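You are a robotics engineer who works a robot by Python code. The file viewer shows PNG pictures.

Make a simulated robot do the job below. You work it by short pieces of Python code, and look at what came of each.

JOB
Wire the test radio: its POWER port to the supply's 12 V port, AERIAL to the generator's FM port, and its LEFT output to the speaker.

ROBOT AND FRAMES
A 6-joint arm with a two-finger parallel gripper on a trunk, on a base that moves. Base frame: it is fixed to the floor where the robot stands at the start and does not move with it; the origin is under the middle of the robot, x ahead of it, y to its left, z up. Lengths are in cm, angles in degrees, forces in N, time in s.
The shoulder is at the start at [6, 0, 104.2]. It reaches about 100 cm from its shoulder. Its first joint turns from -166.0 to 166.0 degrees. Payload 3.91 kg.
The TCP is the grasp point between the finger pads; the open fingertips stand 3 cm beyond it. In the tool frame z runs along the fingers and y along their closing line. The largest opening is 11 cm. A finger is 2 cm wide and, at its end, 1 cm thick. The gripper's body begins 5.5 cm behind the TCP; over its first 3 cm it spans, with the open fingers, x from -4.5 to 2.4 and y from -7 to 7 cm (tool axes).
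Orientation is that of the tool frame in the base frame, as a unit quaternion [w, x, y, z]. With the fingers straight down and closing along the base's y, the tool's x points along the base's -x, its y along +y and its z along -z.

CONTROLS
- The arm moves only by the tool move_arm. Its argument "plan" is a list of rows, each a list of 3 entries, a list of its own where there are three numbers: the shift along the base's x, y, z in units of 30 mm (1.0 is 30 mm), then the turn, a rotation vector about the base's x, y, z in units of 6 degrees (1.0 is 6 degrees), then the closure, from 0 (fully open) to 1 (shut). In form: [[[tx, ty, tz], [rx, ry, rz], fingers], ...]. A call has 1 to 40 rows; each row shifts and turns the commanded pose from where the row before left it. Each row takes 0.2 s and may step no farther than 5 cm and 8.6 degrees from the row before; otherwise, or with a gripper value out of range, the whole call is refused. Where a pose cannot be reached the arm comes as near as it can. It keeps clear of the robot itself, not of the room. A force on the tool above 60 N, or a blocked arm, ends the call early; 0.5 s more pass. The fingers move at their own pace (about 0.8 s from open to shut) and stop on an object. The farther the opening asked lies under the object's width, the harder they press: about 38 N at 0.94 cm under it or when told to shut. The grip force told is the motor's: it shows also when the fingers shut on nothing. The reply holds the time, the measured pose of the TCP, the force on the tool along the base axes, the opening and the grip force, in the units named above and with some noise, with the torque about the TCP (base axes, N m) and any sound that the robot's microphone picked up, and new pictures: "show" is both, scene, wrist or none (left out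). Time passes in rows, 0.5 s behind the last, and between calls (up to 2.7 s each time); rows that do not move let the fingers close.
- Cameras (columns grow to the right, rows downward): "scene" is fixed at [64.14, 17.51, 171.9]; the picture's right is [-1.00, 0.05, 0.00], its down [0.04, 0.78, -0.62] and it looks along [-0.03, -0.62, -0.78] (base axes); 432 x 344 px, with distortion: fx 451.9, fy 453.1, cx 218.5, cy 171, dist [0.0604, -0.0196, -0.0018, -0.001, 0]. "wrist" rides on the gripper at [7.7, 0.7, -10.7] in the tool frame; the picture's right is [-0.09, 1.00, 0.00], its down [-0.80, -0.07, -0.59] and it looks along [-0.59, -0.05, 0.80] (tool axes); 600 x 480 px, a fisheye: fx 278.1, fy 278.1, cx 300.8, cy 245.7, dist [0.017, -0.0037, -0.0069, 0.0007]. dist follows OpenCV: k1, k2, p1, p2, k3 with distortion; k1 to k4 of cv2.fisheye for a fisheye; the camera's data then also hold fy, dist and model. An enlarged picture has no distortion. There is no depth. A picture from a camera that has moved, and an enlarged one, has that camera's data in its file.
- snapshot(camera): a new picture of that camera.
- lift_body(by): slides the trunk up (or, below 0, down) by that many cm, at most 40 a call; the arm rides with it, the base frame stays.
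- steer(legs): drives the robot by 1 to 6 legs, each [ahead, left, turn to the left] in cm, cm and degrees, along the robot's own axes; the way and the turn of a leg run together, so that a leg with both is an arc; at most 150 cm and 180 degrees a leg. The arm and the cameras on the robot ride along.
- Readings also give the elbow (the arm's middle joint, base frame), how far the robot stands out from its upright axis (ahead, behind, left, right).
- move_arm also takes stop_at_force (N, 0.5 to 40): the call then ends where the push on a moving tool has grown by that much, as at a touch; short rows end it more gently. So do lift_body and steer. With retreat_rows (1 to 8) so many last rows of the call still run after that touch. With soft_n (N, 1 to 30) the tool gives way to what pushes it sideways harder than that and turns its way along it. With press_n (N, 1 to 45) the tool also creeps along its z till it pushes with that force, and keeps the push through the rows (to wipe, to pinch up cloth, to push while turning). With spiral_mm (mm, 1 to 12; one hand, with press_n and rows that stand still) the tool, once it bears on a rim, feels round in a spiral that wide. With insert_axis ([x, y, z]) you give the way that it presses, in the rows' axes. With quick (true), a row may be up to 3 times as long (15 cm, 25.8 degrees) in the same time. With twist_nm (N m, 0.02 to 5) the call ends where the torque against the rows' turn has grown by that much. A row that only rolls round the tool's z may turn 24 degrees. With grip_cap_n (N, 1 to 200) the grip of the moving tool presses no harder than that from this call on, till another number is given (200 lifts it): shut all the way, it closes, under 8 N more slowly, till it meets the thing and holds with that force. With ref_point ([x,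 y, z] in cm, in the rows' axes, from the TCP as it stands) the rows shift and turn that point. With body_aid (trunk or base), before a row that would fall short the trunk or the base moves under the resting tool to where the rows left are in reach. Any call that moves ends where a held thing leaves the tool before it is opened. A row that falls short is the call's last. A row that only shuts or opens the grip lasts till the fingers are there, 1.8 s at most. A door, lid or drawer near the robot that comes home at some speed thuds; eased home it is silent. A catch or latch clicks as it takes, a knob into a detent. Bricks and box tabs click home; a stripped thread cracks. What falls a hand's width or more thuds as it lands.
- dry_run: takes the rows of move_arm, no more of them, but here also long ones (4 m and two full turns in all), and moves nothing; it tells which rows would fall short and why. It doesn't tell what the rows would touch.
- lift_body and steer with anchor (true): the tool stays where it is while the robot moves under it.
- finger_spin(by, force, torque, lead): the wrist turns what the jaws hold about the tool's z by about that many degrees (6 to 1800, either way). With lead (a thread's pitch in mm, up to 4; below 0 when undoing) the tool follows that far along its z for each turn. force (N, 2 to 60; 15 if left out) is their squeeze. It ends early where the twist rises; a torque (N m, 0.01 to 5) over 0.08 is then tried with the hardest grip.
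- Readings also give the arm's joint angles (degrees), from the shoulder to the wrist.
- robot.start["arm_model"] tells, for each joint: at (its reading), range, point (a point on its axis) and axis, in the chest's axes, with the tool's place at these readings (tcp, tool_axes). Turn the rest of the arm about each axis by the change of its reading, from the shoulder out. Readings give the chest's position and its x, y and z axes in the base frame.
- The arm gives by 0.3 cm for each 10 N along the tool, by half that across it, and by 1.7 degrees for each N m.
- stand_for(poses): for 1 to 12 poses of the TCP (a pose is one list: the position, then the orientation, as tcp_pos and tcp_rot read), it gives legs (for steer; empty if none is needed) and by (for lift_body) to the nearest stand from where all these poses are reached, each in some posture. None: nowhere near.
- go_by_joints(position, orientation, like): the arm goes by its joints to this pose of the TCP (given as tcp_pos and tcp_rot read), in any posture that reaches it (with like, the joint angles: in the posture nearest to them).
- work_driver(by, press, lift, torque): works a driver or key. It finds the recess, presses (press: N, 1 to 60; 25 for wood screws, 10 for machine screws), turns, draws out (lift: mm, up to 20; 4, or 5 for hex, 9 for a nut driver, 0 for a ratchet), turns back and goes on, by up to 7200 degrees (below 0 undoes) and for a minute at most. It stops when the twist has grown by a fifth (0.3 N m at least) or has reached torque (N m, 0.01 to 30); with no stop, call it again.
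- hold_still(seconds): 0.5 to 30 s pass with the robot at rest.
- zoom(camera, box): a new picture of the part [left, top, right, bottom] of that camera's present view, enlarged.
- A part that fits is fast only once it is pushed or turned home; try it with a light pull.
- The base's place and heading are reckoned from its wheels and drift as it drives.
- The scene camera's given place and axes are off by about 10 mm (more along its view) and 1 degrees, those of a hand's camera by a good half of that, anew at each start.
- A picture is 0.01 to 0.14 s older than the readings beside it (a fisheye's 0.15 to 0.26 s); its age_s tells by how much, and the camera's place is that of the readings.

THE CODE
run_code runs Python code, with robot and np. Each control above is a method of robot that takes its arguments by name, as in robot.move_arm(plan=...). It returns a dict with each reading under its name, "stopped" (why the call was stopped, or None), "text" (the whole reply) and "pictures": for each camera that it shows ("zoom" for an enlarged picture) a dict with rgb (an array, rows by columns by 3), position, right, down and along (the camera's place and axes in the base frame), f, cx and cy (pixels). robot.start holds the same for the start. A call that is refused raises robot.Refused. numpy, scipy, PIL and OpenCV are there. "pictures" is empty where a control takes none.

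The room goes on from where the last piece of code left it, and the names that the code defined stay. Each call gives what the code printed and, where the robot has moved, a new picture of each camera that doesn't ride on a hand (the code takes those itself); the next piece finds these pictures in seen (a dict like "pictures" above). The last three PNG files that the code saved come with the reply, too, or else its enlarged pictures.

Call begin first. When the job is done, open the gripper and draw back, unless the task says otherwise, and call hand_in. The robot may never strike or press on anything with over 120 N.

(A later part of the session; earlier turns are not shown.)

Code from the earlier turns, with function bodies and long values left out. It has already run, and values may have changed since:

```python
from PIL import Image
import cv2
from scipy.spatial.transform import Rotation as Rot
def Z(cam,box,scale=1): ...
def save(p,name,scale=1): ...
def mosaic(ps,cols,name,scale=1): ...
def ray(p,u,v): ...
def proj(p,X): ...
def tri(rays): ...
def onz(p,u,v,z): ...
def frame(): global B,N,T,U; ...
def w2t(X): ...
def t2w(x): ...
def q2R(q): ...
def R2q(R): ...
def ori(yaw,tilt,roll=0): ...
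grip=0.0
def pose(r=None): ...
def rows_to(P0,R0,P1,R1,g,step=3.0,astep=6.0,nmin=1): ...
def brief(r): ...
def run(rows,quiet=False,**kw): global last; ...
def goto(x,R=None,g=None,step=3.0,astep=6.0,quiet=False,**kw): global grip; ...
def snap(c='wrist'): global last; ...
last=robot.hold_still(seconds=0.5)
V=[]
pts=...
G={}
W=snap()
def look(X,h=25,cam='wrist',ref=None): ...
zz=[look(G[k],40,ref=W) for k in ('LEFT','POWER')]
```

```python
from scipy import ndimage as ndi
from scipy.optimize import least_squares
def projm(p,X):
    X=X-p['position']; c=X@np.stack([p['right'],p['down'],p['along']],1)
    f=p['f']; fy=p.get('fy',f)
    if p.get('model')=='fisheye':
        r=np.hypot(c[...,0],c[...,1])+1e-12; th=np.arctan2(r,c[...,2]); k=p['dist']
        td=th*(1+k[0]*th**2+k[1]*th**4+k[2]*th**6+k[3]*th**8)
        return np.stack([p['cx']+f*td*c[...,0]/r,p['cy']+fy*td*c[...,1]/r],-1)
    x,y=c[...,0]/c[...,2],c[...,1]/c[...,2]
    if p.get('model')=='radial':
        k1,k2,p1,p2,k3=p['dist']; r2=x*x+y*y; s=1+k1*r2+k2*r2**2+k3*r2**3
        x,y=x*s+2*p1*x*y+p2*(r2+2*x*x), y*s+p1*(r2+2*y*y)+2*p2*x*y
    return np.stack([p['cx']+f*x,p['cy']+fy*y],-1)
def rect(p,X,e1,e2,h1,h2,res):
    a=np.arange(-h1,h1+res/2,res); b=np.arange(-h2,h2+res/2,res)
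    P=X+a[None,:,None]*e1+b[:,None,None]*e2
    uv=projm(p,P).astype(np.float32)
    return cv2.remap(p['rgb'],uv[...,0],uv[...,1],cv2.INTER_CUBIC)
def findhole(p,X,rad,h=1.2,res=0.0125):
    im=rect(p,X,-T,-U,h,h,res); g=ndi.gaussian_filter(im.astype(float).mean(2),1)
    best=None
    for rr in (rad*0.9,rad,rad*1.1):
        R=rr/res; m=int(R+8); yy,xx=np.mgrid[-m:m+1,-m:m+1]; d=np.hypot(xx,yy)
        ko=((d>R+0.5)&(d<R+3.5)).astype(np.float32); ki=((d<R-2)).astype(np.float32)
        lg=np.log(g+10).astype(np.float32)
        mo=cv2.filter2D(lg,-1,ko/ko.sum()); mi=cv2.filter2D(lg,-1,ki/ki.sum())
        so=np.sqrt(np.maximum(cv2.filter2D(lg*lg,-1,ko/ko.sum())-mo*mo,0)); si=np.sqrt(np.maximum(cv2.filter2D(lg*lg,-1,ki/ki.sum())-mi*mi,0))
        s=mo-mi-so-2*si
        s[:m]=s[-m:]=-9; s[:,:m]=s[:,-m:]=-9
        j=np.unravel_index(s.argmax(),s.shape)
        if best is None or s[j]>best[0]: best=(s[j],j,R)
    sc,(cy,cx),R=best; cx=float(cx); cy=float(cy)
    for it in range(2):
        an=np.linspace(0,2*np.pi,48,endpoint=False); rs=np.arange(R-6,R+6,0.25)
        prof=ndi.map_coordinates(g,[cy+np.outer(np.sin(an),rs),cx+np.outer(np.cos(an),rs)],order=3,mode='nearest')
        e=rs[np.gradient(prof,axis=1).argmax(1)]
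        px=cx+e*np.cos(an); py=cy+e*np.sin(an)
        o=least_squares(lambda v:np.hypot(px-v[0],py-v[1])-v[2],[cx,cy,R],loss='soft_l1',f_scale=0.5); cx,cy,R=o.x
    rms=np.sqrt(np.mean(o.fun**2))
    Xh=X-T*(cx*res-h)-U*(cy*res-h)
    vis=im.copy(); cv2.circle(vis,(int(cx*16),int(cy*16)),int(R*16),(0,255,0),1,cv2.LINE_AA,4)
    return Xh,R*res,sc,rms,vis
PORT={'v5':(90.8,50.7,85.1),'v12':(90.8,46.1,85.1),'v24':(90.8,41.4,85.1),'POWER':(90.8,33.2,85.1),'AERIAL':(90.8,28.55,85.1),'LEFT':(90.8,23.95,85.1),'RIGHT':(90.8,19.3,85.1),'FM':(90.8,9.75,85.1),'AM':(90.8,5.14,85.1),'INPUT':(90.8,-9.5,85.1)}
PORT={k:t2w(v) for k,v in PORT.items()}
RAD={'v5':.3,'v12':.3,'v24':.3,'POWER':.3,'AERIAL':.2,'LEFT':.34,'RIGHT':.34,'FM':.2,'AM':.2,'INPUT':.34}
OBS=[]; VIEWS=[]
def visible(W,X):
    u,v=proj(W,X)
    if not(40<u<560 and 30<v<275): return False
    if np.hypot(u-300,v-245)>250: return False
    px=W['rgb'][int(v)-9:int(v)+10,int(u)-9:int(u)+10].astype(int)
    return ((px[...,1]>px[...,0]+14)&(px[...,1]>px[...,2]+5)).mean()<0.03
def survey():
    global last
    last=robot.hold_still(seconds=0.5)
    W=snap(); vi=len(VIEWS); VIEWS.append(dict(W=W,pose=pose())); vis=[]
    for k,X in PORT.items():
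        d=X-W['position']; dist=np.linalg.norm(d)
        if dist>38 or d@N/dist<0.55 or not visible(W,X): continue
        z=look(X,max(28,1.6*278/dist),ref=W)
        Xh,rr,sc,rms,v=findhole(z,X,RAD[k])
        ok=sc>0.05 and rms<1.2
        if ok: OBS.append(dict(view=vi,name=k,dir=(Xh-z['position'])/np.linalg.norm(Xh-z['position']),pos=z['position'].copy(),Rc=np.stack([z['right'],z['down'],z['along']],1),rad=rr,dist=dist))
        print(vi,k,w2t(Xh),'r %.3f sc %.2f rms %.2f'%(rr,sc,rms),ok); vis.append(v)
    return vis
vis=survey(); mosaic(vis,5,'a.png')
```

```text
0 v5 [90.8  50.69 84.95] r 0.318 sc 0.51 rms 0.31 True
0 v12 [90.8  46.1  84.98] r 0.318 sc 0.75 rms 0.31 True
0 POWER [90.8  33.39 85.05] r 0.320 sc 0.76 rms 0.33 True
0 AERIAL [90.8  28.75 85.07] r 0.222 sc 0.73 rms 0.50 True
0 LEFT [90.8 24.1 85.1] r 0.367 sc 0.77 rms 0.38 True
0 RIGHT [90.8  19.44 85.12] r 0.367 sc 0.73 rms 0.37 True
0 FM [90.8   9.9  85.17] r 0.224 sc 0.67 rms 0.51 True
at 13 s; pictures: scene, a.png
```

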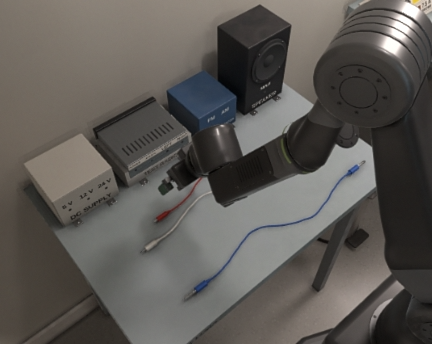

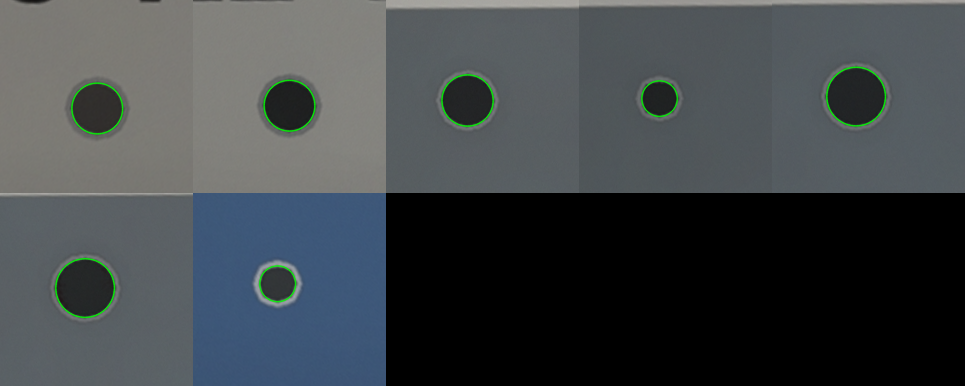

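```python
allv=[]
for x,yaw,tilt,roll in [((82,45,90),0,25,0),((80,40,92),25,10,0),((80,42,92),-30,35,0),((82,31,90),0,10,0),((79,24,91),30,40,0),((82,22,90),0,30,0),((80,20,93),-25,20,20),((81,8,90),0,25,0),((79,3,93),25,25,-20),((79,0,91),-25,35,0),((81,-9,90),0,30,0),((78,-12,93),20,15,0)]:
    goto(x,ori(yaw,tilt,roll),quiet=True); allv+=survey()
mosaic(allv,10,'a.png',0.6)
```

```text
1 v5 [90.8  51.06 85.06] r 0.319 sc 0.75 rms 0.33 True
1 v12 [90.8  46.46 85.08] r 0.320 sc 0.74 rms 0.36 True
1 v24 [90.8  41.84 85.1 ] r 0.320 sc 0.77 rms 0.34 True
1 AERIAL [90.8  29.03 85.16] r 0.223 sc 0.67 rms 0.52 True
1 LEFT [90.8  24.36 85.18] r 0.367 sc 0.64 rms 0.42 True
1 RIGHT [90.8  19.66 85.2 ] r 0.366 sc 0.65 rms 0.44 True
2 v24 [90.8  41.95 85.02] r 0.322 sc 0.75 rms 0.40 True
2 AERIAL [90.8  29.08 85.03] r 0.223 sc 0.69 rms 0.54 True
2 LEFT [90.8  24.4  85.04] r 0.367 sc 0.75 rms 0.43 True
2 RIGHT [90.8  19.71 85.05] r 0.367 sc 0.72 rms 0.45 True
3 v5 [90.8  51.01 85.05] r 0.318 sc 0.78 rms 0.34 True
3 v24 [90.8  41.81 85.13] r 0.320 sc 0.75 rms 0.34 True
3 POWER [90.8  33.69 85.19] r 0.321 sc 0.70 rms 0.35 True
3 AERIAL [90.8  29.04 85.23] r 0.221 sc 0.67 rms 0.51 True
3 LEFT [90.8  24.39 85.27] r 0.365 sc 0.66 rms 0.36 True
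4 v5 [90.8  50.93 84.92] r 0.319 sc 0.52 rms 0.38 True
4 POWER [90.8  33.55 84.99] r 0.321 sc 0.72 rms 0.38 True
5 v24 [90.8  41.91 85.21] r 0.320 sc 0.71 rms 0.39 True
5 POWER [90.8  33.77 85.21] r 0.322 sc 0.76 rms 0.33 True
5 AERIAL [90.8  29.12 85.2 ] r 0.223 sc 0.72 rms 0.52 True
5 LEFT [90.8  24.45 85.2 ] r 0.369 sc 0.79 rms 0.38 True
5 FM [90.8  10.17 85.17] r 0.225 sc 0.68 rms 0.56 True
6 v12 [90.8  46.18 84.83] r 0.319 sc 0.51 rms 0.35 True
6 v24 [90.8  41.57 84.86] r 0.319 sc 0.76 rms 0.35 True
6 AERIAL [90.8  28.78 84.93] r 0.223 sc 0.70 rms 0.52 True
6 LEFT [90.8  24.13 84.96] r 0.368 sc 0.73 rms 0.38 True
6 RIGHT [90.8  19.46 84.99] r 0.369 sc 0.72 rms 0.42 True
6 AM [90.8   5.17 85.06] r 0.225 sc 0.67 rms 0.54 True
7 v24 [90.8  41.32 84.88] r 0.317 sc 0.73 rms 0.32 True
7 POWER [90.8  33.24 84.92] r 0.321 sc 0.77 rms 0.34 True
7 AERIAL [90.8  28.61 84.95] r 0.222 sc 0.71 rms 0.52 True
7 LEFT [90.8  23.97 84.97] r 0.367 sc 0.76 rms 0.38 True
7 RIGHT [90.8  19.31 85.01] r 0.368 sc 0.79 rms 0.38 True
8 POWER [90.8  33.23 84.94] r 0.316 sc 0.68 rms 0.35 True
8 AERIAL [90.8  28.63 84.96] r 0.220 sc 0.75 rms 0.48 True
8 LEFT [90.8  24.02 84.97] r 0.364 sc 0.76 rms 0.35 True
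8 FM [90.8   9.91 85.  ] r 0.223 sc 0.71 rms 0.53 True
8 AM [90.8   5.24 85.01] r 0.224 sc 0.68 rms 0.53 True
8 INPUT [90.8  -9.37 85.04] r 0.369 sc 0.71 rms 0.43 True
9 FM [90.8   9.99 84.89] r 0.225 sc 0.68 rms 0.54 True
9 AM [90.8   5.3  84.89] r 0.224 sc 0.70 rms 0.55 True
9 INPUT [90.8  -9.35 84.9 ] r 0.371 sc 0.75 rms 0.42 True
10 FM [90.8   9.61 85.04] r 0.223 sc 0.60 rms 0.53 True
10 INPUT [90.8  -9.68 85.12] r 0.371 sc 0.70 rms 0.41 True
11 FM [90.8   9.69 84.99] r 0.223 sc 0.68 rms 0.51 True
11 INPUT [90.8  -9.53 85.08] r 0.369 sc 0.62 rms 0.39 True
12 INPUT [90.8  -9.43 84.83] r 0.372 sc 0.73 rms 0.41 True
at 42 s; pictures: scene, a.png
```

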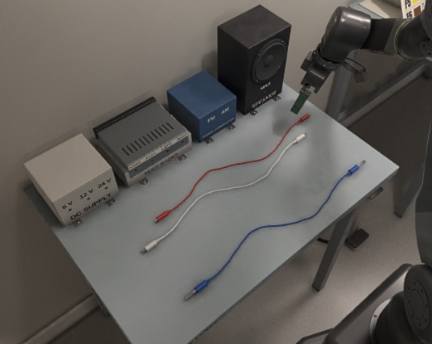

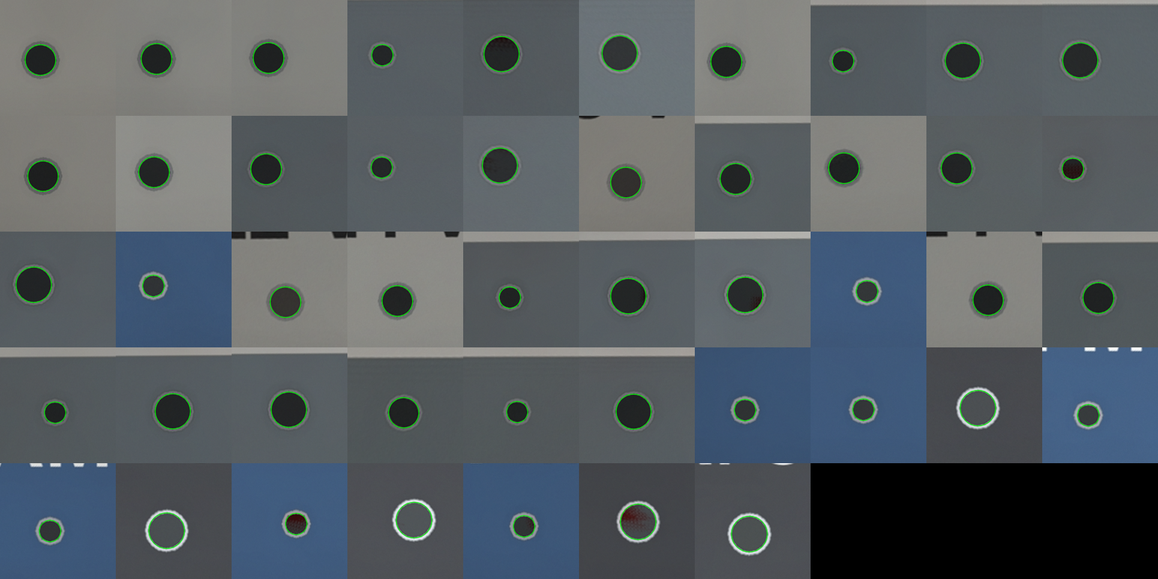

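```python
names=list(PORT)
def ba(extra=False):
    def res(v):
        dR=Rot.from_rotvec(v[:3]).as_matrix(); dt=v[3:6]; P=v[6:6+3*len(names)].reshape(-1,3); out=[]
        for o in OBS:
            dc=o['Rc'].T@o['dir']; d=o['Rc']@dR@dc; c=o['pos']+o['Rc']@dt
            X=P[names.index(o['name'])]
            out+=list(np.cross(d,X-c))
        out+=list(v[:3]/np.radians(0.6)*0.03)+list(dt/0.5*0.03)
        return np.array(out)
    v0=np.r_[np.zeros(6),np.concatenate([PORT[k] for k in names])]
    o=least_squares(res,v0); return o
o=ba(); print('rot deg',np.degrees(o.x[:3]),'dt',o.x[3:6]); e=o.fun[:-6].reshape(-1,3); print('rms',np.sqrt((e**2).sum(1).mean()))
for k,X in zip(names,o.x[6:].reshape(-1,3)): print(k,w2t(X))
dR=Rot.from_rotvec(o.x[:3]).as_matrix(); dt=o.x[3:6]; P=o.x[6:].reshape(-1,3)
for vi in range(len(VIEWS)):
    E=[]
    for ob in OBS:
        if ob['view']!=vi: continue
        d=ob['Rc']@dR@ob['Rc'].T@ob['dir']; c=ob['pos']+ob['Rc']@dt; X=P[names.index(ob['name'])]
        E.append(w2t(c+d*((X-c)@N)/(d@N)-X)[1:])
    Pp,Rr=VIEWS[vi]['pose']; W=VIEWS[vi]['W']
    print(vi,np.mean(E,0),np.std(E,0),'cam in tool',Rr.T@(W['position']-Pp),Rr.T@W['along']*100)
```

```text
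rot deg [0.47 0.18 0.38] dt [-0.23  0.09 -0.43]
rms 0.08069842548864173
v5 [90.93 51.18 84.89]
v12 [90.64 46.32 85.  ]
v24 [90.65 41.74 85.02]
POWER [90.67 33.49 85.01]
AERIAL [90.61 28.77 85.01]
LEFT [90.59 24.06 85.01]
RIGHT [90.54 19.31 84.99]
FM [90.47  9.78 85.06]
AM [90.37  5.08 85.04]
INPUT [90.52 -9.65 84.93]
0 [-0.08 -0.05] [0.03 0.02] cam in tool [  7.85   0.52 -10.58] [-59.22  -5.25  80.41]
1 [-0.05  0.01] [0.04 0.02] cam in tool [  7.83   0.67 -10.71] [-59.09  -5.46  80.49]
2 [-0.02  0.04] [0.03 0.02] cam in tool [  7.72   0.72 -10.72] [-59.29  -5.15  80.37]
3 [0.14 0.01] [0.06 0.01] cam in tool [  7.87   0.76 -10.71] [-59.24  -5.38  80.39]
4 [0.02 0.02] [0.07 0.  ] cam in tool [  7.74   0.65 -10.6 ] [-59.22  -5.16  80.42]
5 [0.1  0.07] [0.02 0.03] cam in tool [  7.67   0.72 -10.64] [-59.6   -5.27  80.12]
6 [ 0.   -0.06] [0.05 0.02] cam in tool [  7.8    0.68 -10.69] [-59.16  -5.38  80.43]
7 [-0.02 -0.07] [0.02 0.02] cam in tool [  7.84   0.6  -10.6 ] [-59.18  -5.35  80.42]
8 [0.01 0.04] [0.02 0.04] cam in tool [  7.75   0.73 -10.62] [-59.23  -5.28  80.4 ]
9 [-0.02 -0.05] [0.01 0.03] cam in tool [  7.81   0.73 -10.75] [-59.3   -5.3   80.35]
10 [-0.05  0.07] [0.01 0.  ] cam in tool [  7.61   0.64 -10.72] [-59.15  -5.13  80.47]
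11 [0.05 0.04] [0.03 0.01] cam in tool [  7.74   0.65 -10.68] [-58.92  -5.23  80.63]
12 [-0.01 -0.03] [0. 0.] cam in tool [  7.73   0.76 -10.66] [-59.21  -5.33  80.4 ]
at 42 s; pictures: none, as the robot has not moved
```

```python
def ba2():
    nv=len(VIEWS); nP=len(names)
    def res(v):
        dR=Rot.from_rotvec(v[:3]).as_matrix(); dt=v[3:6]; P=v[6:6+3*nP].reshape(-1,3); E=v[6+3*nP:].reshape(-1,6); out=[]
        Rv=Rot.from_rotvec(E[:,:3]).as_matrix()
        for o in OBS:
            dc=o['Rc'].T@o['dir']; d=Rv[o['view']]@o['Rc']@dR@dc; c=o['pos']+o['Rc']@dt+E[o['view'],3:]
            X=P[names.index(o['name'])]
            out+=list(np.cross(d,X-c)/0.006)
        out+=list(v[:3]/np.radians(0.6))+list(dt/0.4)
        out+=list((E[:,:3]/np.radians(0.12)).ravel())+list((E[:,3:]/0.06).ravel())
        return np.array(out)
    v0=np.r_[np.zeros(6),np.concatenate([PORT[k] for k in names]),np.zeros(6*nv)]
    return least_squares(res,v0)
o=ba2(); nP=len(names)
cov=np.linalg.inv(o.jac.T@o.jac); sd=np.sqrt(np.diag(cov))
print('rot deg',np.degrees(o.x[:3]),np.degrees(sd[:3]),'dt',o.x[3:6],sd[3:6]); e=o.fun[:3*len(OBS)].reshape(-1,3)*0.006; print('rms',np.sqrt((e**2).sum(1).mean()))
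P=o.x[6:6+3*nP].reshape(-1,3)
for k,X in zip(names,P): print(k,np.round(w2t(X),3).tolist())
E=o.x[6+3*nP:].reshape(-1,6); print(np.c_[np.degrees(E[:,:3]),E[:,3:]])
Pt=P@B; print(np.polyfit(Pt[:,1],Pt[:,0],1),np.polyfit(Pt[:,1],Pt[:,2],1))
```

```text
rot deg [0.45 0.2  0.33] [0.11 0.1  0.08] dt [-0.28  0.07 -0.39] [0.06 0.1  0.08]
rms 0.001899088049193974
v5 [90.708, 51.036, 84.999]
v12 [90.695, 46.352, 85.002]
v24 [90.683, 41.663, 84.996]
POWER [90.642, 33.419, 84.997]
AERIAL [90.619, 28.72, 84.996]
LEFT [90.595, 24.024, 84.999]
RIGHT [90.568, 19.329, 85.001]
FM [90.537, 9.73, 84.989]
AM [90.519, 5.025, 84.982]
INPUT [90.495, -9.672, 84.948]
[[ 0.02 -0.1   0.06 -0.    0.08  0.06]
 [ 0.01 -0.01  0.03  0.02  0.03  0.01]
 [ 0.03  0.01 -0.04  0.02 -0.01 -0.04]
 [ 0.   -0.03 -0.13 -0.08 -0.03  0.02]
 [ 0.    0.03  0.03  0.02  0.01 -0.02]
 [ 0.03  0.1  -0.04 -0.04 -0.07 -0.06]
 [-0.01 -0.1  -0.02  0.08 -0.04  0.01]
 [-0.02 -0.11 -0.01  0.03 -0.01  0.04]
 [-0.05  0.08  0.02 -0.04  0.02  0.01]
 [-0.05  0.02  0.01 -0.    0.    0.02]
 [ 0.03  0.07  0.08  0.03 -0.01 -0.05]
 [-0.    0.06 -0.04 -0.04  0.02 -0.  ]
 [-0.   -0.04  0.03  0.02  0.01  0.01]]
[ 0.   90.51] [ 0.   84.97]
at 42 s; pictures: none, as the robot has not moved
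```

```python
CdR=Rot.from_rotvec(o.x[:3]).as_matrix(); Cdt=o.x[3:6].copy()
for k,X in zip(names,P): PORT[k]=X.copy()
H=np.radians(-51.02); frame()
for k in PORT: print(k,w2t(PORT[k]))
def fix(p):
    q=dict(p); Rc=np.stack([p['right'],p['down'],p['along']],1); R2=Rc@CdR
    q['position']=p['position']+Rc@Cdt; q['right'],q['down'],q['along']=R2.T
    return q
# camera in tool frame
cams=[]
for v in VIEWS:
    Pp,Rr=v['pose']; W=fix(v['W']); cams.append(np.c_[Rr.T@(W['position']-Pp),Rr.T@W['right'],Rr.T@W['down'],Rr.T@W['along']])
CT=np.mean(cams,0); print(np.round(CT,4).tolist())
a=Z('scene',[270,20,370,120]); save(a,'a.png',2)
goto((70,-8,100),ori(0,0))
W=fix(snap()); save(W,'b.png',2)
a=Z('scene',[250,0,432,150]); save(a,'c.png',2)
```

```text
v5 [90.51 51.38 85.  ]
v12 [90.52 46.7  85.  ]
v24 [90.52 42.01 85.  ]
POWER [90.51 33.77 85.  ]
AERIAL [90.51 29.07 85.  ]
LEFT [90.5  24.37 85.  ]
RIGHT [90.49 19.68 85.  ]
FM [90.5  10.08 84.99]
AM [90.5   5.37 84.98]
INPUT [90.53 -9.32 84.95]
[[7.9646, -0.0911, -0.8051, -0.5862], [0.4166, 0.9958, -0.0771, -0.0488], [-11.0214, -0.006, -0.5881, 0.8087]]
t 42.6 tcp(ntz) [ 76.26 -10.9   94.42] yaw 16.3 tilt 14.3 roll 1.2 F(ntz) [ 0.59 -0.86  0.4 ] w 11.0 gf 0.0 stop None
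   >> out of reach, approached as far as the arm can: row 2 (row 2: joint 4 at its end (1 is at the shoulder); short by 2.1 cm and 7.0 degrees)
   >> joints allow a turn about the tool's z of: [50.0, -280.0]
at 43 s; pictures: scene, a.png, b.png, c.png
```

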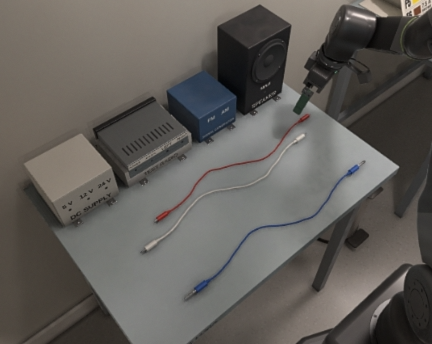

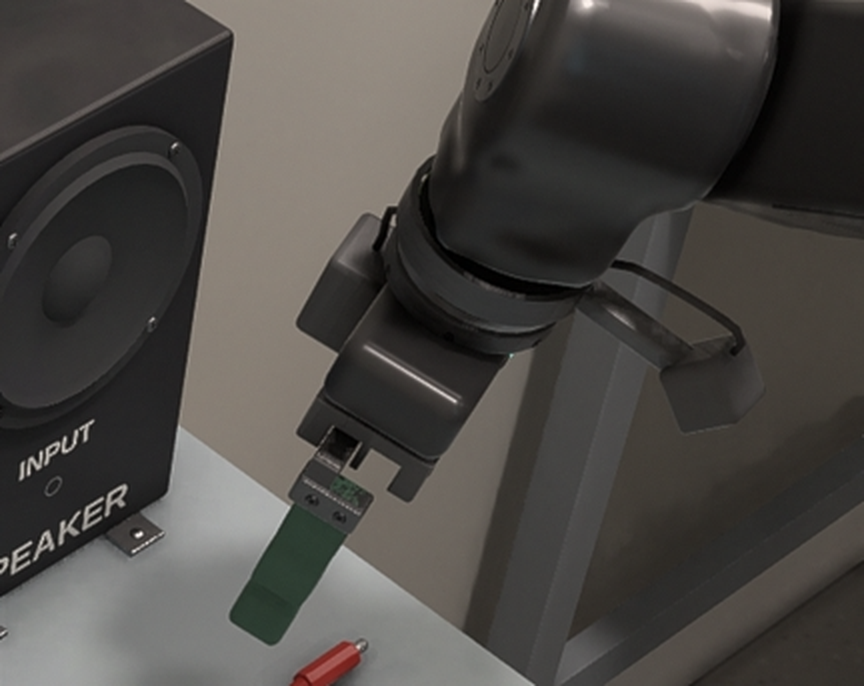

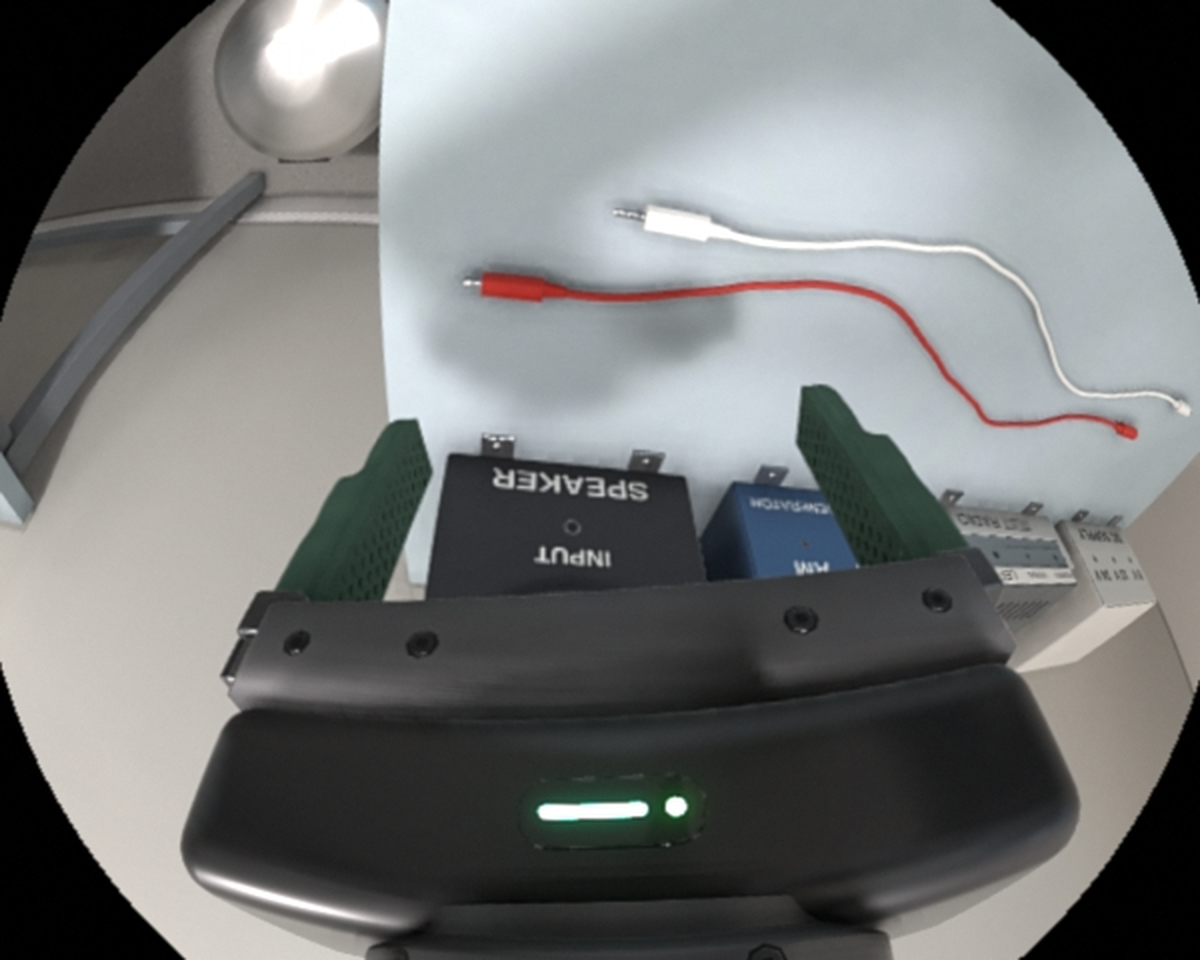

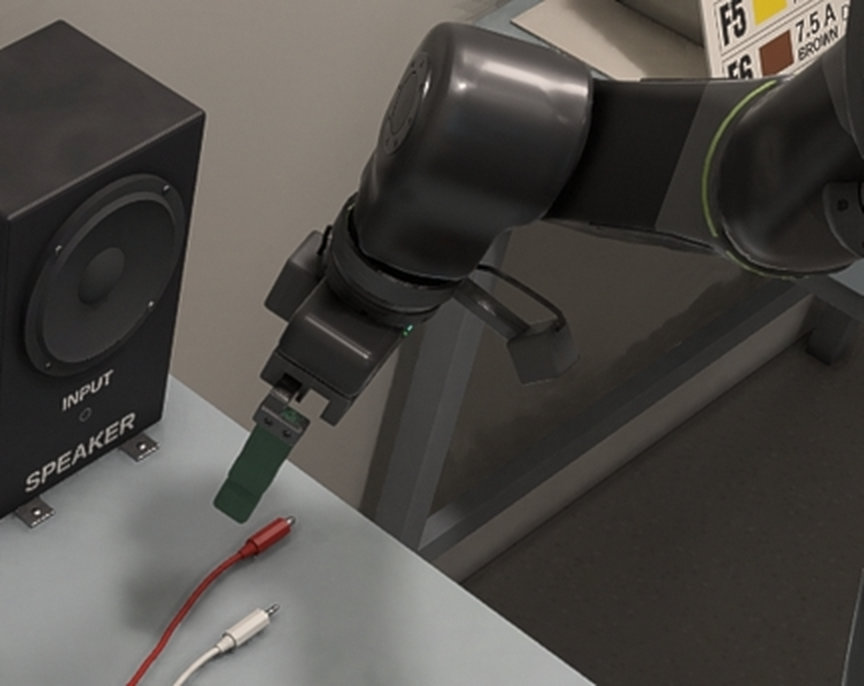

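```python
print(last['text'])
AM=robot.start['arm_model']
JI=[0,1,3,4,5,6]
def fk_chest(q,links=False):
    M=np.eye(4); pts=[]
    for j in JI:
        a=np.array(AM['axis'][j]); a=a/np.linalg.norm(a); p=np.array(AM['point'][j])
        pts.append(M[:3,:3]@p+M[:3,3])
        R=Rot.from_rotvec(a*np.radians(q[j]-AM['at'][j])).as_matrix(); A=np.eye(4); A[:3,:3]=R; A[:3,3]=p-R@p; M=M@A
    P=M[:3,:3]@np.array(AM['tcp'])+M[:3,3]; R=M[:3,:3]@np.array(AM['tool_axes']).T
    return (P,R,pts) if links else (P,R)
def chest(r=None):
    r=r or last; return np.array(r['chest position']),np.array(r['chest axes']).T
def fk(q,dz=0):
    c,A=chest(); P,R=fk_chest(q); return c+A@P+U*dz,A@R
P,R=fk(last['joint angles']); print(P,pose()[0],np.degrees(Rot.from_matrix(R@pose()[1].T).as_rotvec()))
LO=np.array([AM['range'][j][0] for j in JI]); HI=np.array([AM['range'][j][1] for j in JI])
def ik(P,R,q0,dz=0):
    def full(v):
        q=np.zeros(7); q[JI]=v; return q
    def res(v):
        p,r=fk(full(v),dz); return np.r_[p-P,np.degrees(Rot.from_matrix(r@R.T).as_rotvec())*0.3]
    o=least_squares(res,np.array(q0,float)[JI]); return full(o.x),np.linalg.norm(o.fun)
q0=[0,40,0,70,0,60,0]
for dz in (0,-10):
  print('dz',dz)
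  for x,yaw,tilt in [((87,46.7,87.5),0,0),((87,33.7,87.5),0,0),((87,10,87.5),0,0),((86,-9.3,87.5),0,25),((86,-9.3,87.5),0,30),((79,35,83),90,0),((79,-14,83),-90,0),((59,38,83),90,0),((59,-10,83),-90,0),((59,-9,83),-90,25),((59,37,83),90,25)]:
    q,e=ik(t2w(x),ori(yaw,tilt),q0,dz); print(x,yaw,tilt,q[JI].round(0),round(e,2))
```

```text
t: 42.6
tcp_pos: [39.5, -66.14, 94.42]
tcp_rot: [0.122, 0.297, 0.947, -0.027]
contact_force: [-0.3, -1.0, 0.4]
wrist_torque: [-0.01, 0.01, 0.01]
gripper_width: 11.0
finger_force: 0.0
joint angles: [37.0, 46.7, 0.0, 77.7, -163.7, -49.2, 116.0]
elbow: [28.35, -35.44, 137.16]
out of reach, approached as far as the arm can: row 2 (row 2: joint 4 at its end (1 is at the shoulder); short by 2.1 cm and 7.0 degrees)
joints allow a turn about the tool's z of: [50.0, -280.0]
trunk travel left (down, up): [-45.7, 8.3]
robot x, y, heading: [23.71, -2.8, -51.9]
stands out: [62.6, 28.0, 28.0, 39.1]
chest position: [23.84, -3.26, 104.28]
chest axes: [[0.6194, -0.7851, -0.0012], [0.7851, 0.6194, 0.0012], [-0.0002, -0.0016, 1.0]]
[ 39.39 -66.09  94.54] [ 39.5  -66.14  94.42] [ 0.04 -0.06  0.09]
dz 0
(87, 46.7, 87.5) 0 0 [-32.  68.  42.  -0.  70.  31.] 0.0
(87, 33.7, 87.5) 0 0 [-22.  62.  55.  -0.  63.  21.] 0.0
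(87, 10, 87.5) 0 0 [-1. 60. 60. -0. 60.  0.] 0.0
(86, -9.3, 87.5) 0 25 [ 19.  57.  67.  15.  33. -30.] 0.0
(86, -9.3, 87.5) 0 30 [ 19.  56.  69.  22.  28. -37.] 0.0
(79, 35, 83) 90 0 [-26.  59.  72.  -0.  49. -65.] 0.0
(79, -14, 83) -90 0 [22. 63. 61. -0. 55. 67.] 0.0
(59, 38, 83) 90 0 [-41.  47. 104.  -0.  29. -50.] 0.0
(59, -10, 83) -90 0 [27. 48. 99. -0. 32. 62.] 0.0
(59, -9, 83) -90 25 [ 23.  49. 117. -83.  23. 146.] 0.0
(59, 37, 83) 90 25 [ -26.   46.  103.   51.   29. -110.] 0.0
dz -10
(87, 46.7, 87.5) 0 0 [-32.  62.  38.  -0.  80.  31.] 0.0
(87, 33.7, 87.5) 0 0 [-22.  55.  51.  -0.  74.  21.] 0.0
(87, 10, 87.5) 0 0 [-1. 53. 56. -0. 71.  0.] 0.0
(86, -9.3, 87.5) 0 25 [ 19.  49.  65.  12.  43. -26.] 0.0
(86, -9.3, 87.5) 0 30 [ 19.  48.  68.  16.  37. -31.] 0.0
(79, 35, 83) 90 0 [-26.  50.  70.  -0.  60. -65.] 0.0
(79, -14, 83) -90 0 [22. 55. 60. -0. 65. 67.] 0.0
(59, 38, 83) 90 0 [-41.  34. 102.  -0.  44. -50.] 0.0
(59, -10, 83) -90 0 [27. 36. 98. -0. 46. 62.] 0.0
(59, -9, 83) -90 25 [ 18.  35. 114. -49.  32. 113.] 0.0
(59, 37, 83) 90 25 [-27.  32. 104.  37.  39. -92.] 0.0
at 43 s; pictures: none, as the robot has not moved
```

```python
qa=np.array(last['joint angles']); qb=np.array([10,12,0,105,-150,-55,116.])
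P0,R0=fk(qa); rows=[]
for s in np.linspace(0,1,15)[1:]:
    P1,R1=fk(qa+(qb-qa)*s); rows+=rows_to(P0,R0,P1,R1,0); P0,R0=P1,R1
    if s in (0.5,1.0): print(w2t(P1))
print(len(rows)); print(robot.dry_run(plan=rows)['text'])
run(rows); print(last['joint angles'])
```

```text
[ 73.81   7.27 104.49]
[ 64.59  22.87 111.19]
18
every row is in reach
t 47.4 tcp(ntz) [ 64.51  22.89 111.15] yaw 39.0 tilt 25.6 roll 7.5 F(ntz) [0.42 0.04 0.1 ] w 11.0 gf 0.1 stop None
   >> joints allow a turn about the tool's z of: [50.0, -280.0]
[10.3, 11.9, 0.0, 104.8, -150.4, -55.4, 116.2]
at 47 s; pictures: scene
```

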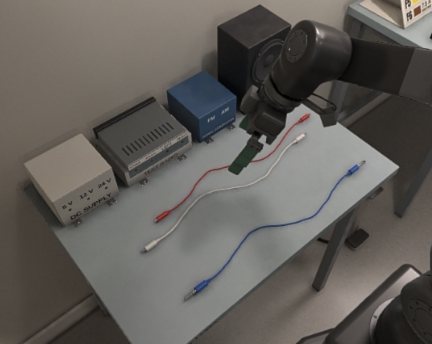

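```python
x=(62,15,110); R=ori(0,0); qb,e=ik(t2w(x),R,q0); qa=np.array(last['joint angles']); print(qb,e)
for s in np.linspace(0,1,7): print(w2t(fk(qa+(qb-qa)*s)[0]))
last=robot.go_by_joints(position=t2w(x).tolist(),orientation=R2q(R),like=qb.tolist()); brief(last); print(last['joint angles'])
last=robot.lift_body(by=-8); brief(last); print(last['text'])
W=fix(snap()); save(W,'a.png',2)
```

```text
[-8.03 14.34  0.   95.   -0.02 70.69  7.33] 2.4899336772650135e-14
[ 64.47  22.86 111.25]
[ 74.04  22.86 118.8 ]
[ 79.49  17.63 124.83]
[ 80.16  10.47 125.78]
[ 76.59   6.   121.32]
[ 70.04   7.53 114.52]
[ 62.  15. 110.]
t 51.7 tcp(ntz) [ 62.02  15.09 109.9 ] yaw 0.2 tilt 0.0 roll -0.1 F(ntz) [-0.45  0.88  0.  ] w 11.0 gf 0.0 stop None
[-8.1, 14.2, 0.0, 95.1, -0.1, 70.7, 7.1]
t 53.3 tcp(ntz) [ 62.05  15.01 101.9 ] yaw 0.2 tilt 0.0 roll -0.1 F(ntz) [-0.09  0.2   0.1 ] w 11.0 gf 0.1 stop None
t: 53.3
tcp_pos: [50.7, -38.79, 101.9]
tcp_rot: [0.0, 0.429, 0.903, -0.001]
contact_force: [0.1, 0.2, 0.1]
wrist_torque: [-0.02, 0.05, -0.01]
gripper_width: 11.0
finger_force: 0.1
joint angles: [-8.0, 14.3, 0.0, 95.2, -0.1, 70.5, 7.1]
elbow: [31.88, -11.64, 139.23]
trunk travel left (down, up): [-37.7, 16.3]
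robot x, y, heading: [23.71, -2.8, -51.9]
stands out: [49.2, 28.0, 28.0, 28.0]
chest position: [23.94, -3.0, 96.34]
chest axes: [[0.6194, -0.7851, -0.0005], [0.7851, 0.6194, 0.0], [0.0004, -0.0004, 1.0]]
at 53 s; pictures: scene, a.png
```

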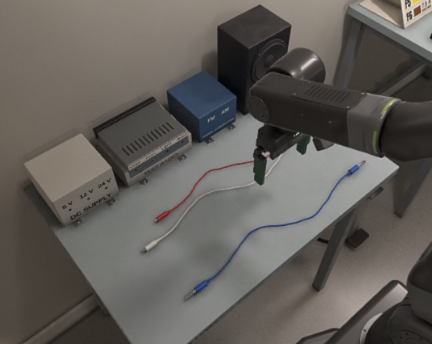

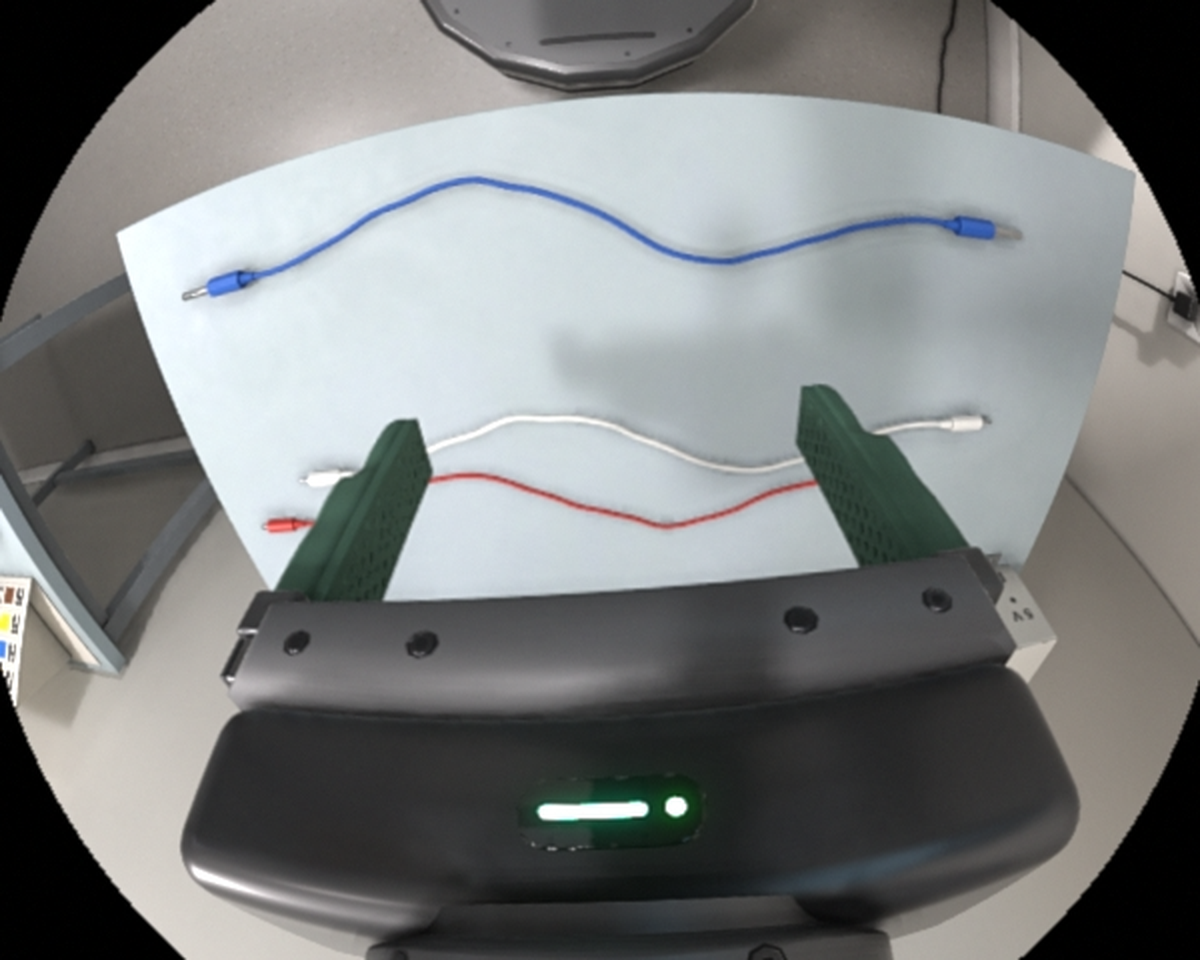

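```python
from PIL import ImageDraw
def gclose(w): return 1-w/11.0
def mpose(n=4):
    global last
    Ps=[];Rs=[]
    for i in range(n):
        last=robot.hold_still(seconds=0.5); p,r=pose(); Ps.append(p); Rs.append(r)
    return np.mean(Ps,0),Rot.from_matrix(np.array(Rs)).mean().as_matrix()
def camat(p,PR):
    P,R=PR; q=dict(p); q['position']=P+R@CT[:,0]; q['right']=R@CT[:,1]; q['down']=R@CT[:,2]; q['along']=R@CT[:,3]; return q
def wlook(X,hcm,PR):
    W=camat(snap(),PR); dist=np.linalg.norm(X-W['position']); u,v=proj(W,X); h=max(42,hcm*278/dist)
    return camat(Z('wrist',[float(max(0,u-h)),float(max(0,v-h)),float(min(600,u+h)),float(min(480,v+h))]),PR)
def topview(p,c,h1=4,h2=4,res=0.0125,grid=1.0,marks=()):
    # picture up = +n, picture left = +t
    c=np.array(c,float); im=Image.fromarray(rect(p,t2w(c),-T,-N,h1,h2,res)); d=ImageDraw.Draw(im,'RGBA')
    if grid:
        for t in np.arange(np.ceil((c[1]-h1)/grid)*grid,c[1]+h1,grid):
            x=(c[1]+h1-t)/res; d.line([(x,0),(x,im.height)],fill=(255,255,0,70)); d.text((x+2,2),'%g'%t,fill=(0,0,0,255))
        for n in np.arange(np.ceil((c[0]-h2)/grid)*grid,c[0]+h2,grid):
            y=(c[0]+h2-n)/res; d.line([(0,y),(im.width,y)],fill=(255,255,0,70)); d.text((2,y+2),'%g'%n,fill=(0,0,0,255))
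    for m in marks:
        x=(c[1]+h1-m[1])/res; y=(c[0]+h2-m[0])/res; d.ellipse([x-3,y-3,x+3,y+3],outline=(0,255,0,255))
    return np.array(im)
goto((76,38,92),ori(0,0))
PR=mpose()
ims=[]
for c in [(78.8,35.2,80.55),(74,41.5,80.55)]:
    ims.append(topview(wlook(t2w(c),4.5,PR),c,4,2.5))
goto((73,38,90),ori(90,0))
PR=mpose()
for c in [(78.8,35.2,80.55),(74,41.5,80.55)]:
    ims.append(topview(wlook(t2w(c),4.5,PR),c,4,2.5))
mosaic(ims,2,'a.png'); save(snap(),'b.png',1.5)
```

```text
t 56.2 tcp(ntz) [75.79 37.93 92.06] yaw -0.2 tilt 0.2 roll 0.1 F(ntz) [ 0.05  0.86 -0.1 ] w 11.0 gf 0.1 stop None
   >> joints allow a turn about the tool's z of: [140.0, -200.0]
t 61.9 tcp(ntz) [73.15 37.88 90.08] yaw 90.3 tilt -0.4 roll 0.2 F(ntz) [-0.22  0.05 -0.4 ] w 11.0 gf 0.0 stop None
   >> joints allow a turn about the tool's z of: [230.0, -110.0]
at 64 s; pictures: scene, a.png, b.png
```

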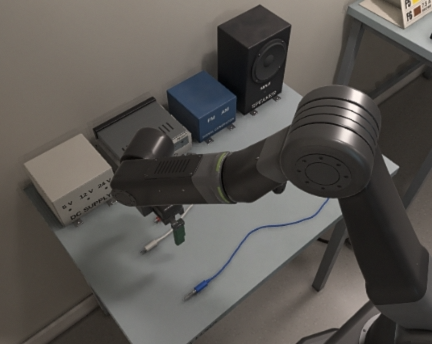

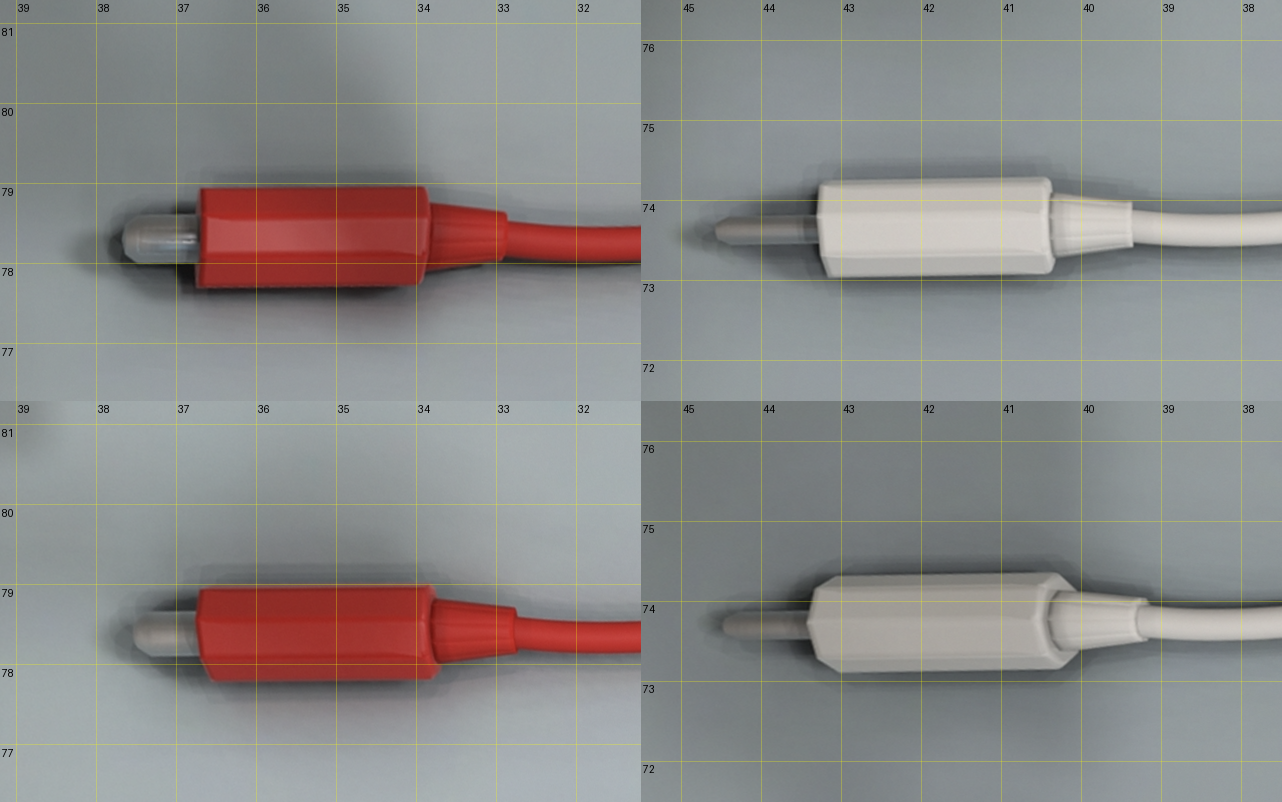

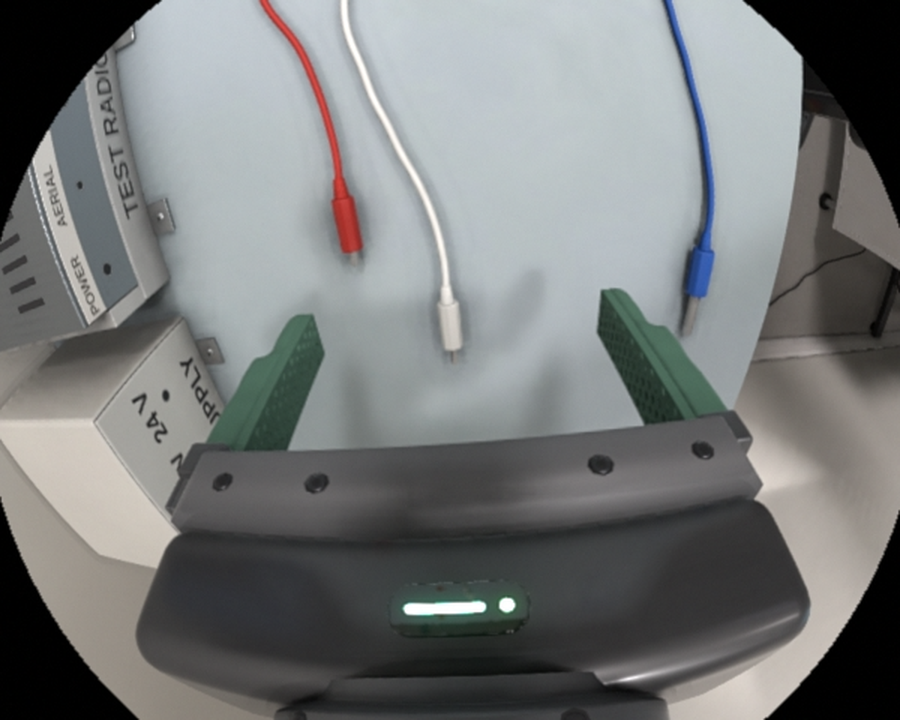

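```python
goto((67,42,84.2),ori(90,0),g=gclose(3.2))
PR=mpose(); print(w2t(PR[0]),last['gripper_width'])
run([[[0,0,-0.05/3],[0,0,0],grip]]*40,stop_at_force=3)
print(last['text'])
PR=mpose(); print(w2t(PR[0]),last['mean force'])
W=camat(snap(),PR); save(W,'a.png',1.5)
run([[[0,0,1/3],[0,0,0],grip]]*4)
```

```text
t 65.2 tcp(ntz) [66.87 41.98 84.2 ] yaw 90.0 tilt -0.1 roll -0.6 F(ntz) [ 0.38  0.47 -0.2 ] w 3.24 gf 0.1 stop None
   >> joints allow a turn about the tool's z of: [220.0, -120.0]
[66.89 42.   84.24] 3.24
t 72.8 tcp(ntz) [66.91 42.   82.98] yaw 90.0 tilt -0.2 roll -0.4 F(ntz) [-0.8   0.13  0.1 ] w 3.24 gf 0.0 stop stopped in row 25: the force on the tool changed by as much as was asked; the commanded pose now lies on the row's line, as far along as the tool got
   >> joints allow a turn about the tool's z of: [220.0, -120.0]
   >> stopped in row 25: the force on the tool changed by as much as was asked; the commanded pose now lies on the row's line, as far along as the tool got
t: 72.8
tcp_pos: [74.74, -25.59, 82.98]
tcp_rot: [0.0, -0.334, 0.943, -0.004]
contact_force: [-0.4, 0.7, 0.1]
wrist_torque: [0.0, -0.04, 0.0]
gripper_width: 3.24
finger_force: 0.0
joint angles: [-38.5, 43.3, 0.0, 87.8, -0.4, 48.5, -51.9]
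elbow: [52.64, -13.48, 131.14]
joints allow a turn about the tool's z of: [220.0, -120.0]
trunk travel left (down, up): [-37.8, 16.2]
robot x, y, heading: [23.71, -2.8, -51.9]
stands out: [54.8, 28.0, 36.9, 28.0]
chest position: [24.05, -3.03, 96.32]
chest axes: [[0.6194, -0.7851, -0.001], [0.7851, 0.6194, -0.0011], [0.0014, -0.0001, 1.0]]
stopped in row 25: the force on the tool changed by as much as was asked; the commanded pose now lies on the row's line, as far along as the tool got
[66.91 42.   82.99] [-0.38, -0.08, -0.36]
t 76.0 tcp(ntz) [66.99 42.2  87.08] yaw 90.0 tilt -0.0 roll -0.5 F(ntz) [ 0.4  -0.46  0.3 ] w 3.24 gf 0.1 stop None
   >> joints allow a turn about the tool's z of: [220.0, -120.0]
at 76 s; pictures: scene, a.png
```

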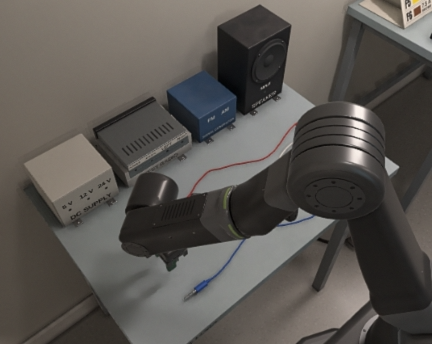

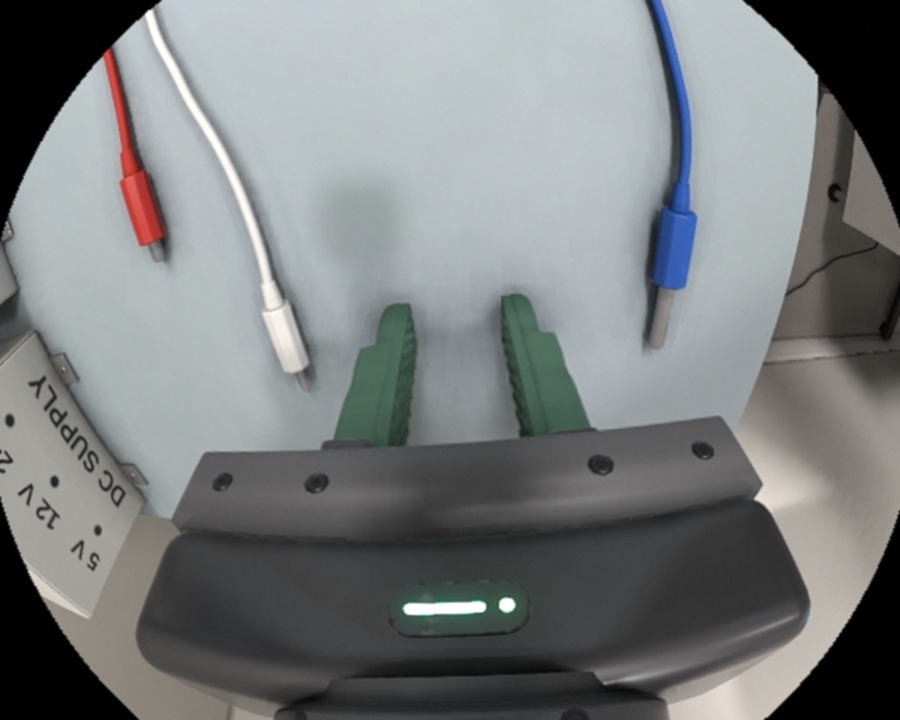

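```python
def fine(x,R,tol=0.05,n=4,it=2,**kw):
    for i in range(it):
        P0,R0=mpose(n); d=t2w(x)-P0; a=np.degrees(np.linalg.norm(Rot.from_matrix(R@R0.T).as_rotvec()))
        if np.linalg.norm(d)<tol and a<0.2: return P0,R0
        run(rows_to(P0,R0,t2w(x),R,grip,step=1.0,astep=4),quiet=True,**kw)
        if last['stopped']: break
    return mpose(n)
def setgrip(g,n=3,**kw):
    global grip
    grip=g; return run([[[0,0,0],[0,0,0],g]]*n,**kw)
def shift(d,step=1.0,**kw):
    P0,R0=pose(); return run(rows_to(P0,R0,P0+t2w(d),R0,grip,step=step),**kw)
def show(PR):
    P,R=PR; f=B.T@(-R[:,0]); z=B.T@R[:,2]; y=B.T@R[:,1]
    print('avg tcp',np.round(w2t(P),3).tolist(),'yaw %.2f tilt %.2f roll %.2f'%(np.degrees(np.arctan2(-y[0],y[1])),np.degrees(np.arctan2(f[2],-z[2])),np.degrees(np.arcsin(y[2]))),'F',w2t(last.get('mean force',[0,0,0])))
goto((73.68,41.65,86),ori(91.2,0))
PR=fine((73.68,41.65,85),ori(91.2,0)); show(PR)
shift((0,0,-1.87),step=0.4,stop_at_force=5)
PR=mpose(); show(PR)
a=wlook(t2w((73.68,41.65,80.6)),3.5,PR)
setgrip(1.0,6)
PR=mpose(); show(PR)
b=wlook(t2w((73.68,41.65,80.6)),3.5,PR)
mosaic([a,b],2,'a.png')
```

```text
t 77.4 tcp(ntz) [73.78 41.41 85.92] yaw 91.0 tilt 0.2 roll 0.3 F(ntz) [-0.38 -0.47  1.2 ] w 3.24 gf 0.1 stop None
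   >> joints allow a turn about the tool's z of: [230.0, -110.0]
avg tcp [73.688, 41.559, 85.018] yaw 91.01 tilt 0.12 roll 0.32 F [ 0.29 -0.5  -0.04]
t 86.0 tcp(ntz) [73.41 41.58 83.16] yaw 91.0 tilt 0.1 roll 0.3 F(ntz) [ 0.55  0.2  -0.1 ] w 3.24 gf 0.1 stop None
   >> joints allow a turn about the tool's z of: [230.0, -110.0]
avg tcp [73.429, 41.589, 83.208] yaw 91.01 tilt 0.23 roll 0.28 F [-0.09 -0.21 -0.14]
t 89.8 tcp(ntz) [73.45 41.6  83.21] yaw 91.0 tilt 0.0 roll 0.5 F(ntz) [-0.91 -0.81  0.4 ] w 1.04 gf 37.7 stop None
   >> mean force: [0.11, 0.04, -0.05]
   >> joints allow a turn about the tool's z of: [230.0, -110.0]
avg tcp [73.449, 41.598, 83.21] yaw 91.01 tilt 0.05 roll 0.47 F [ 0.05  0.03 -0.29]
at 92 s; pictures: scene, a.png
```

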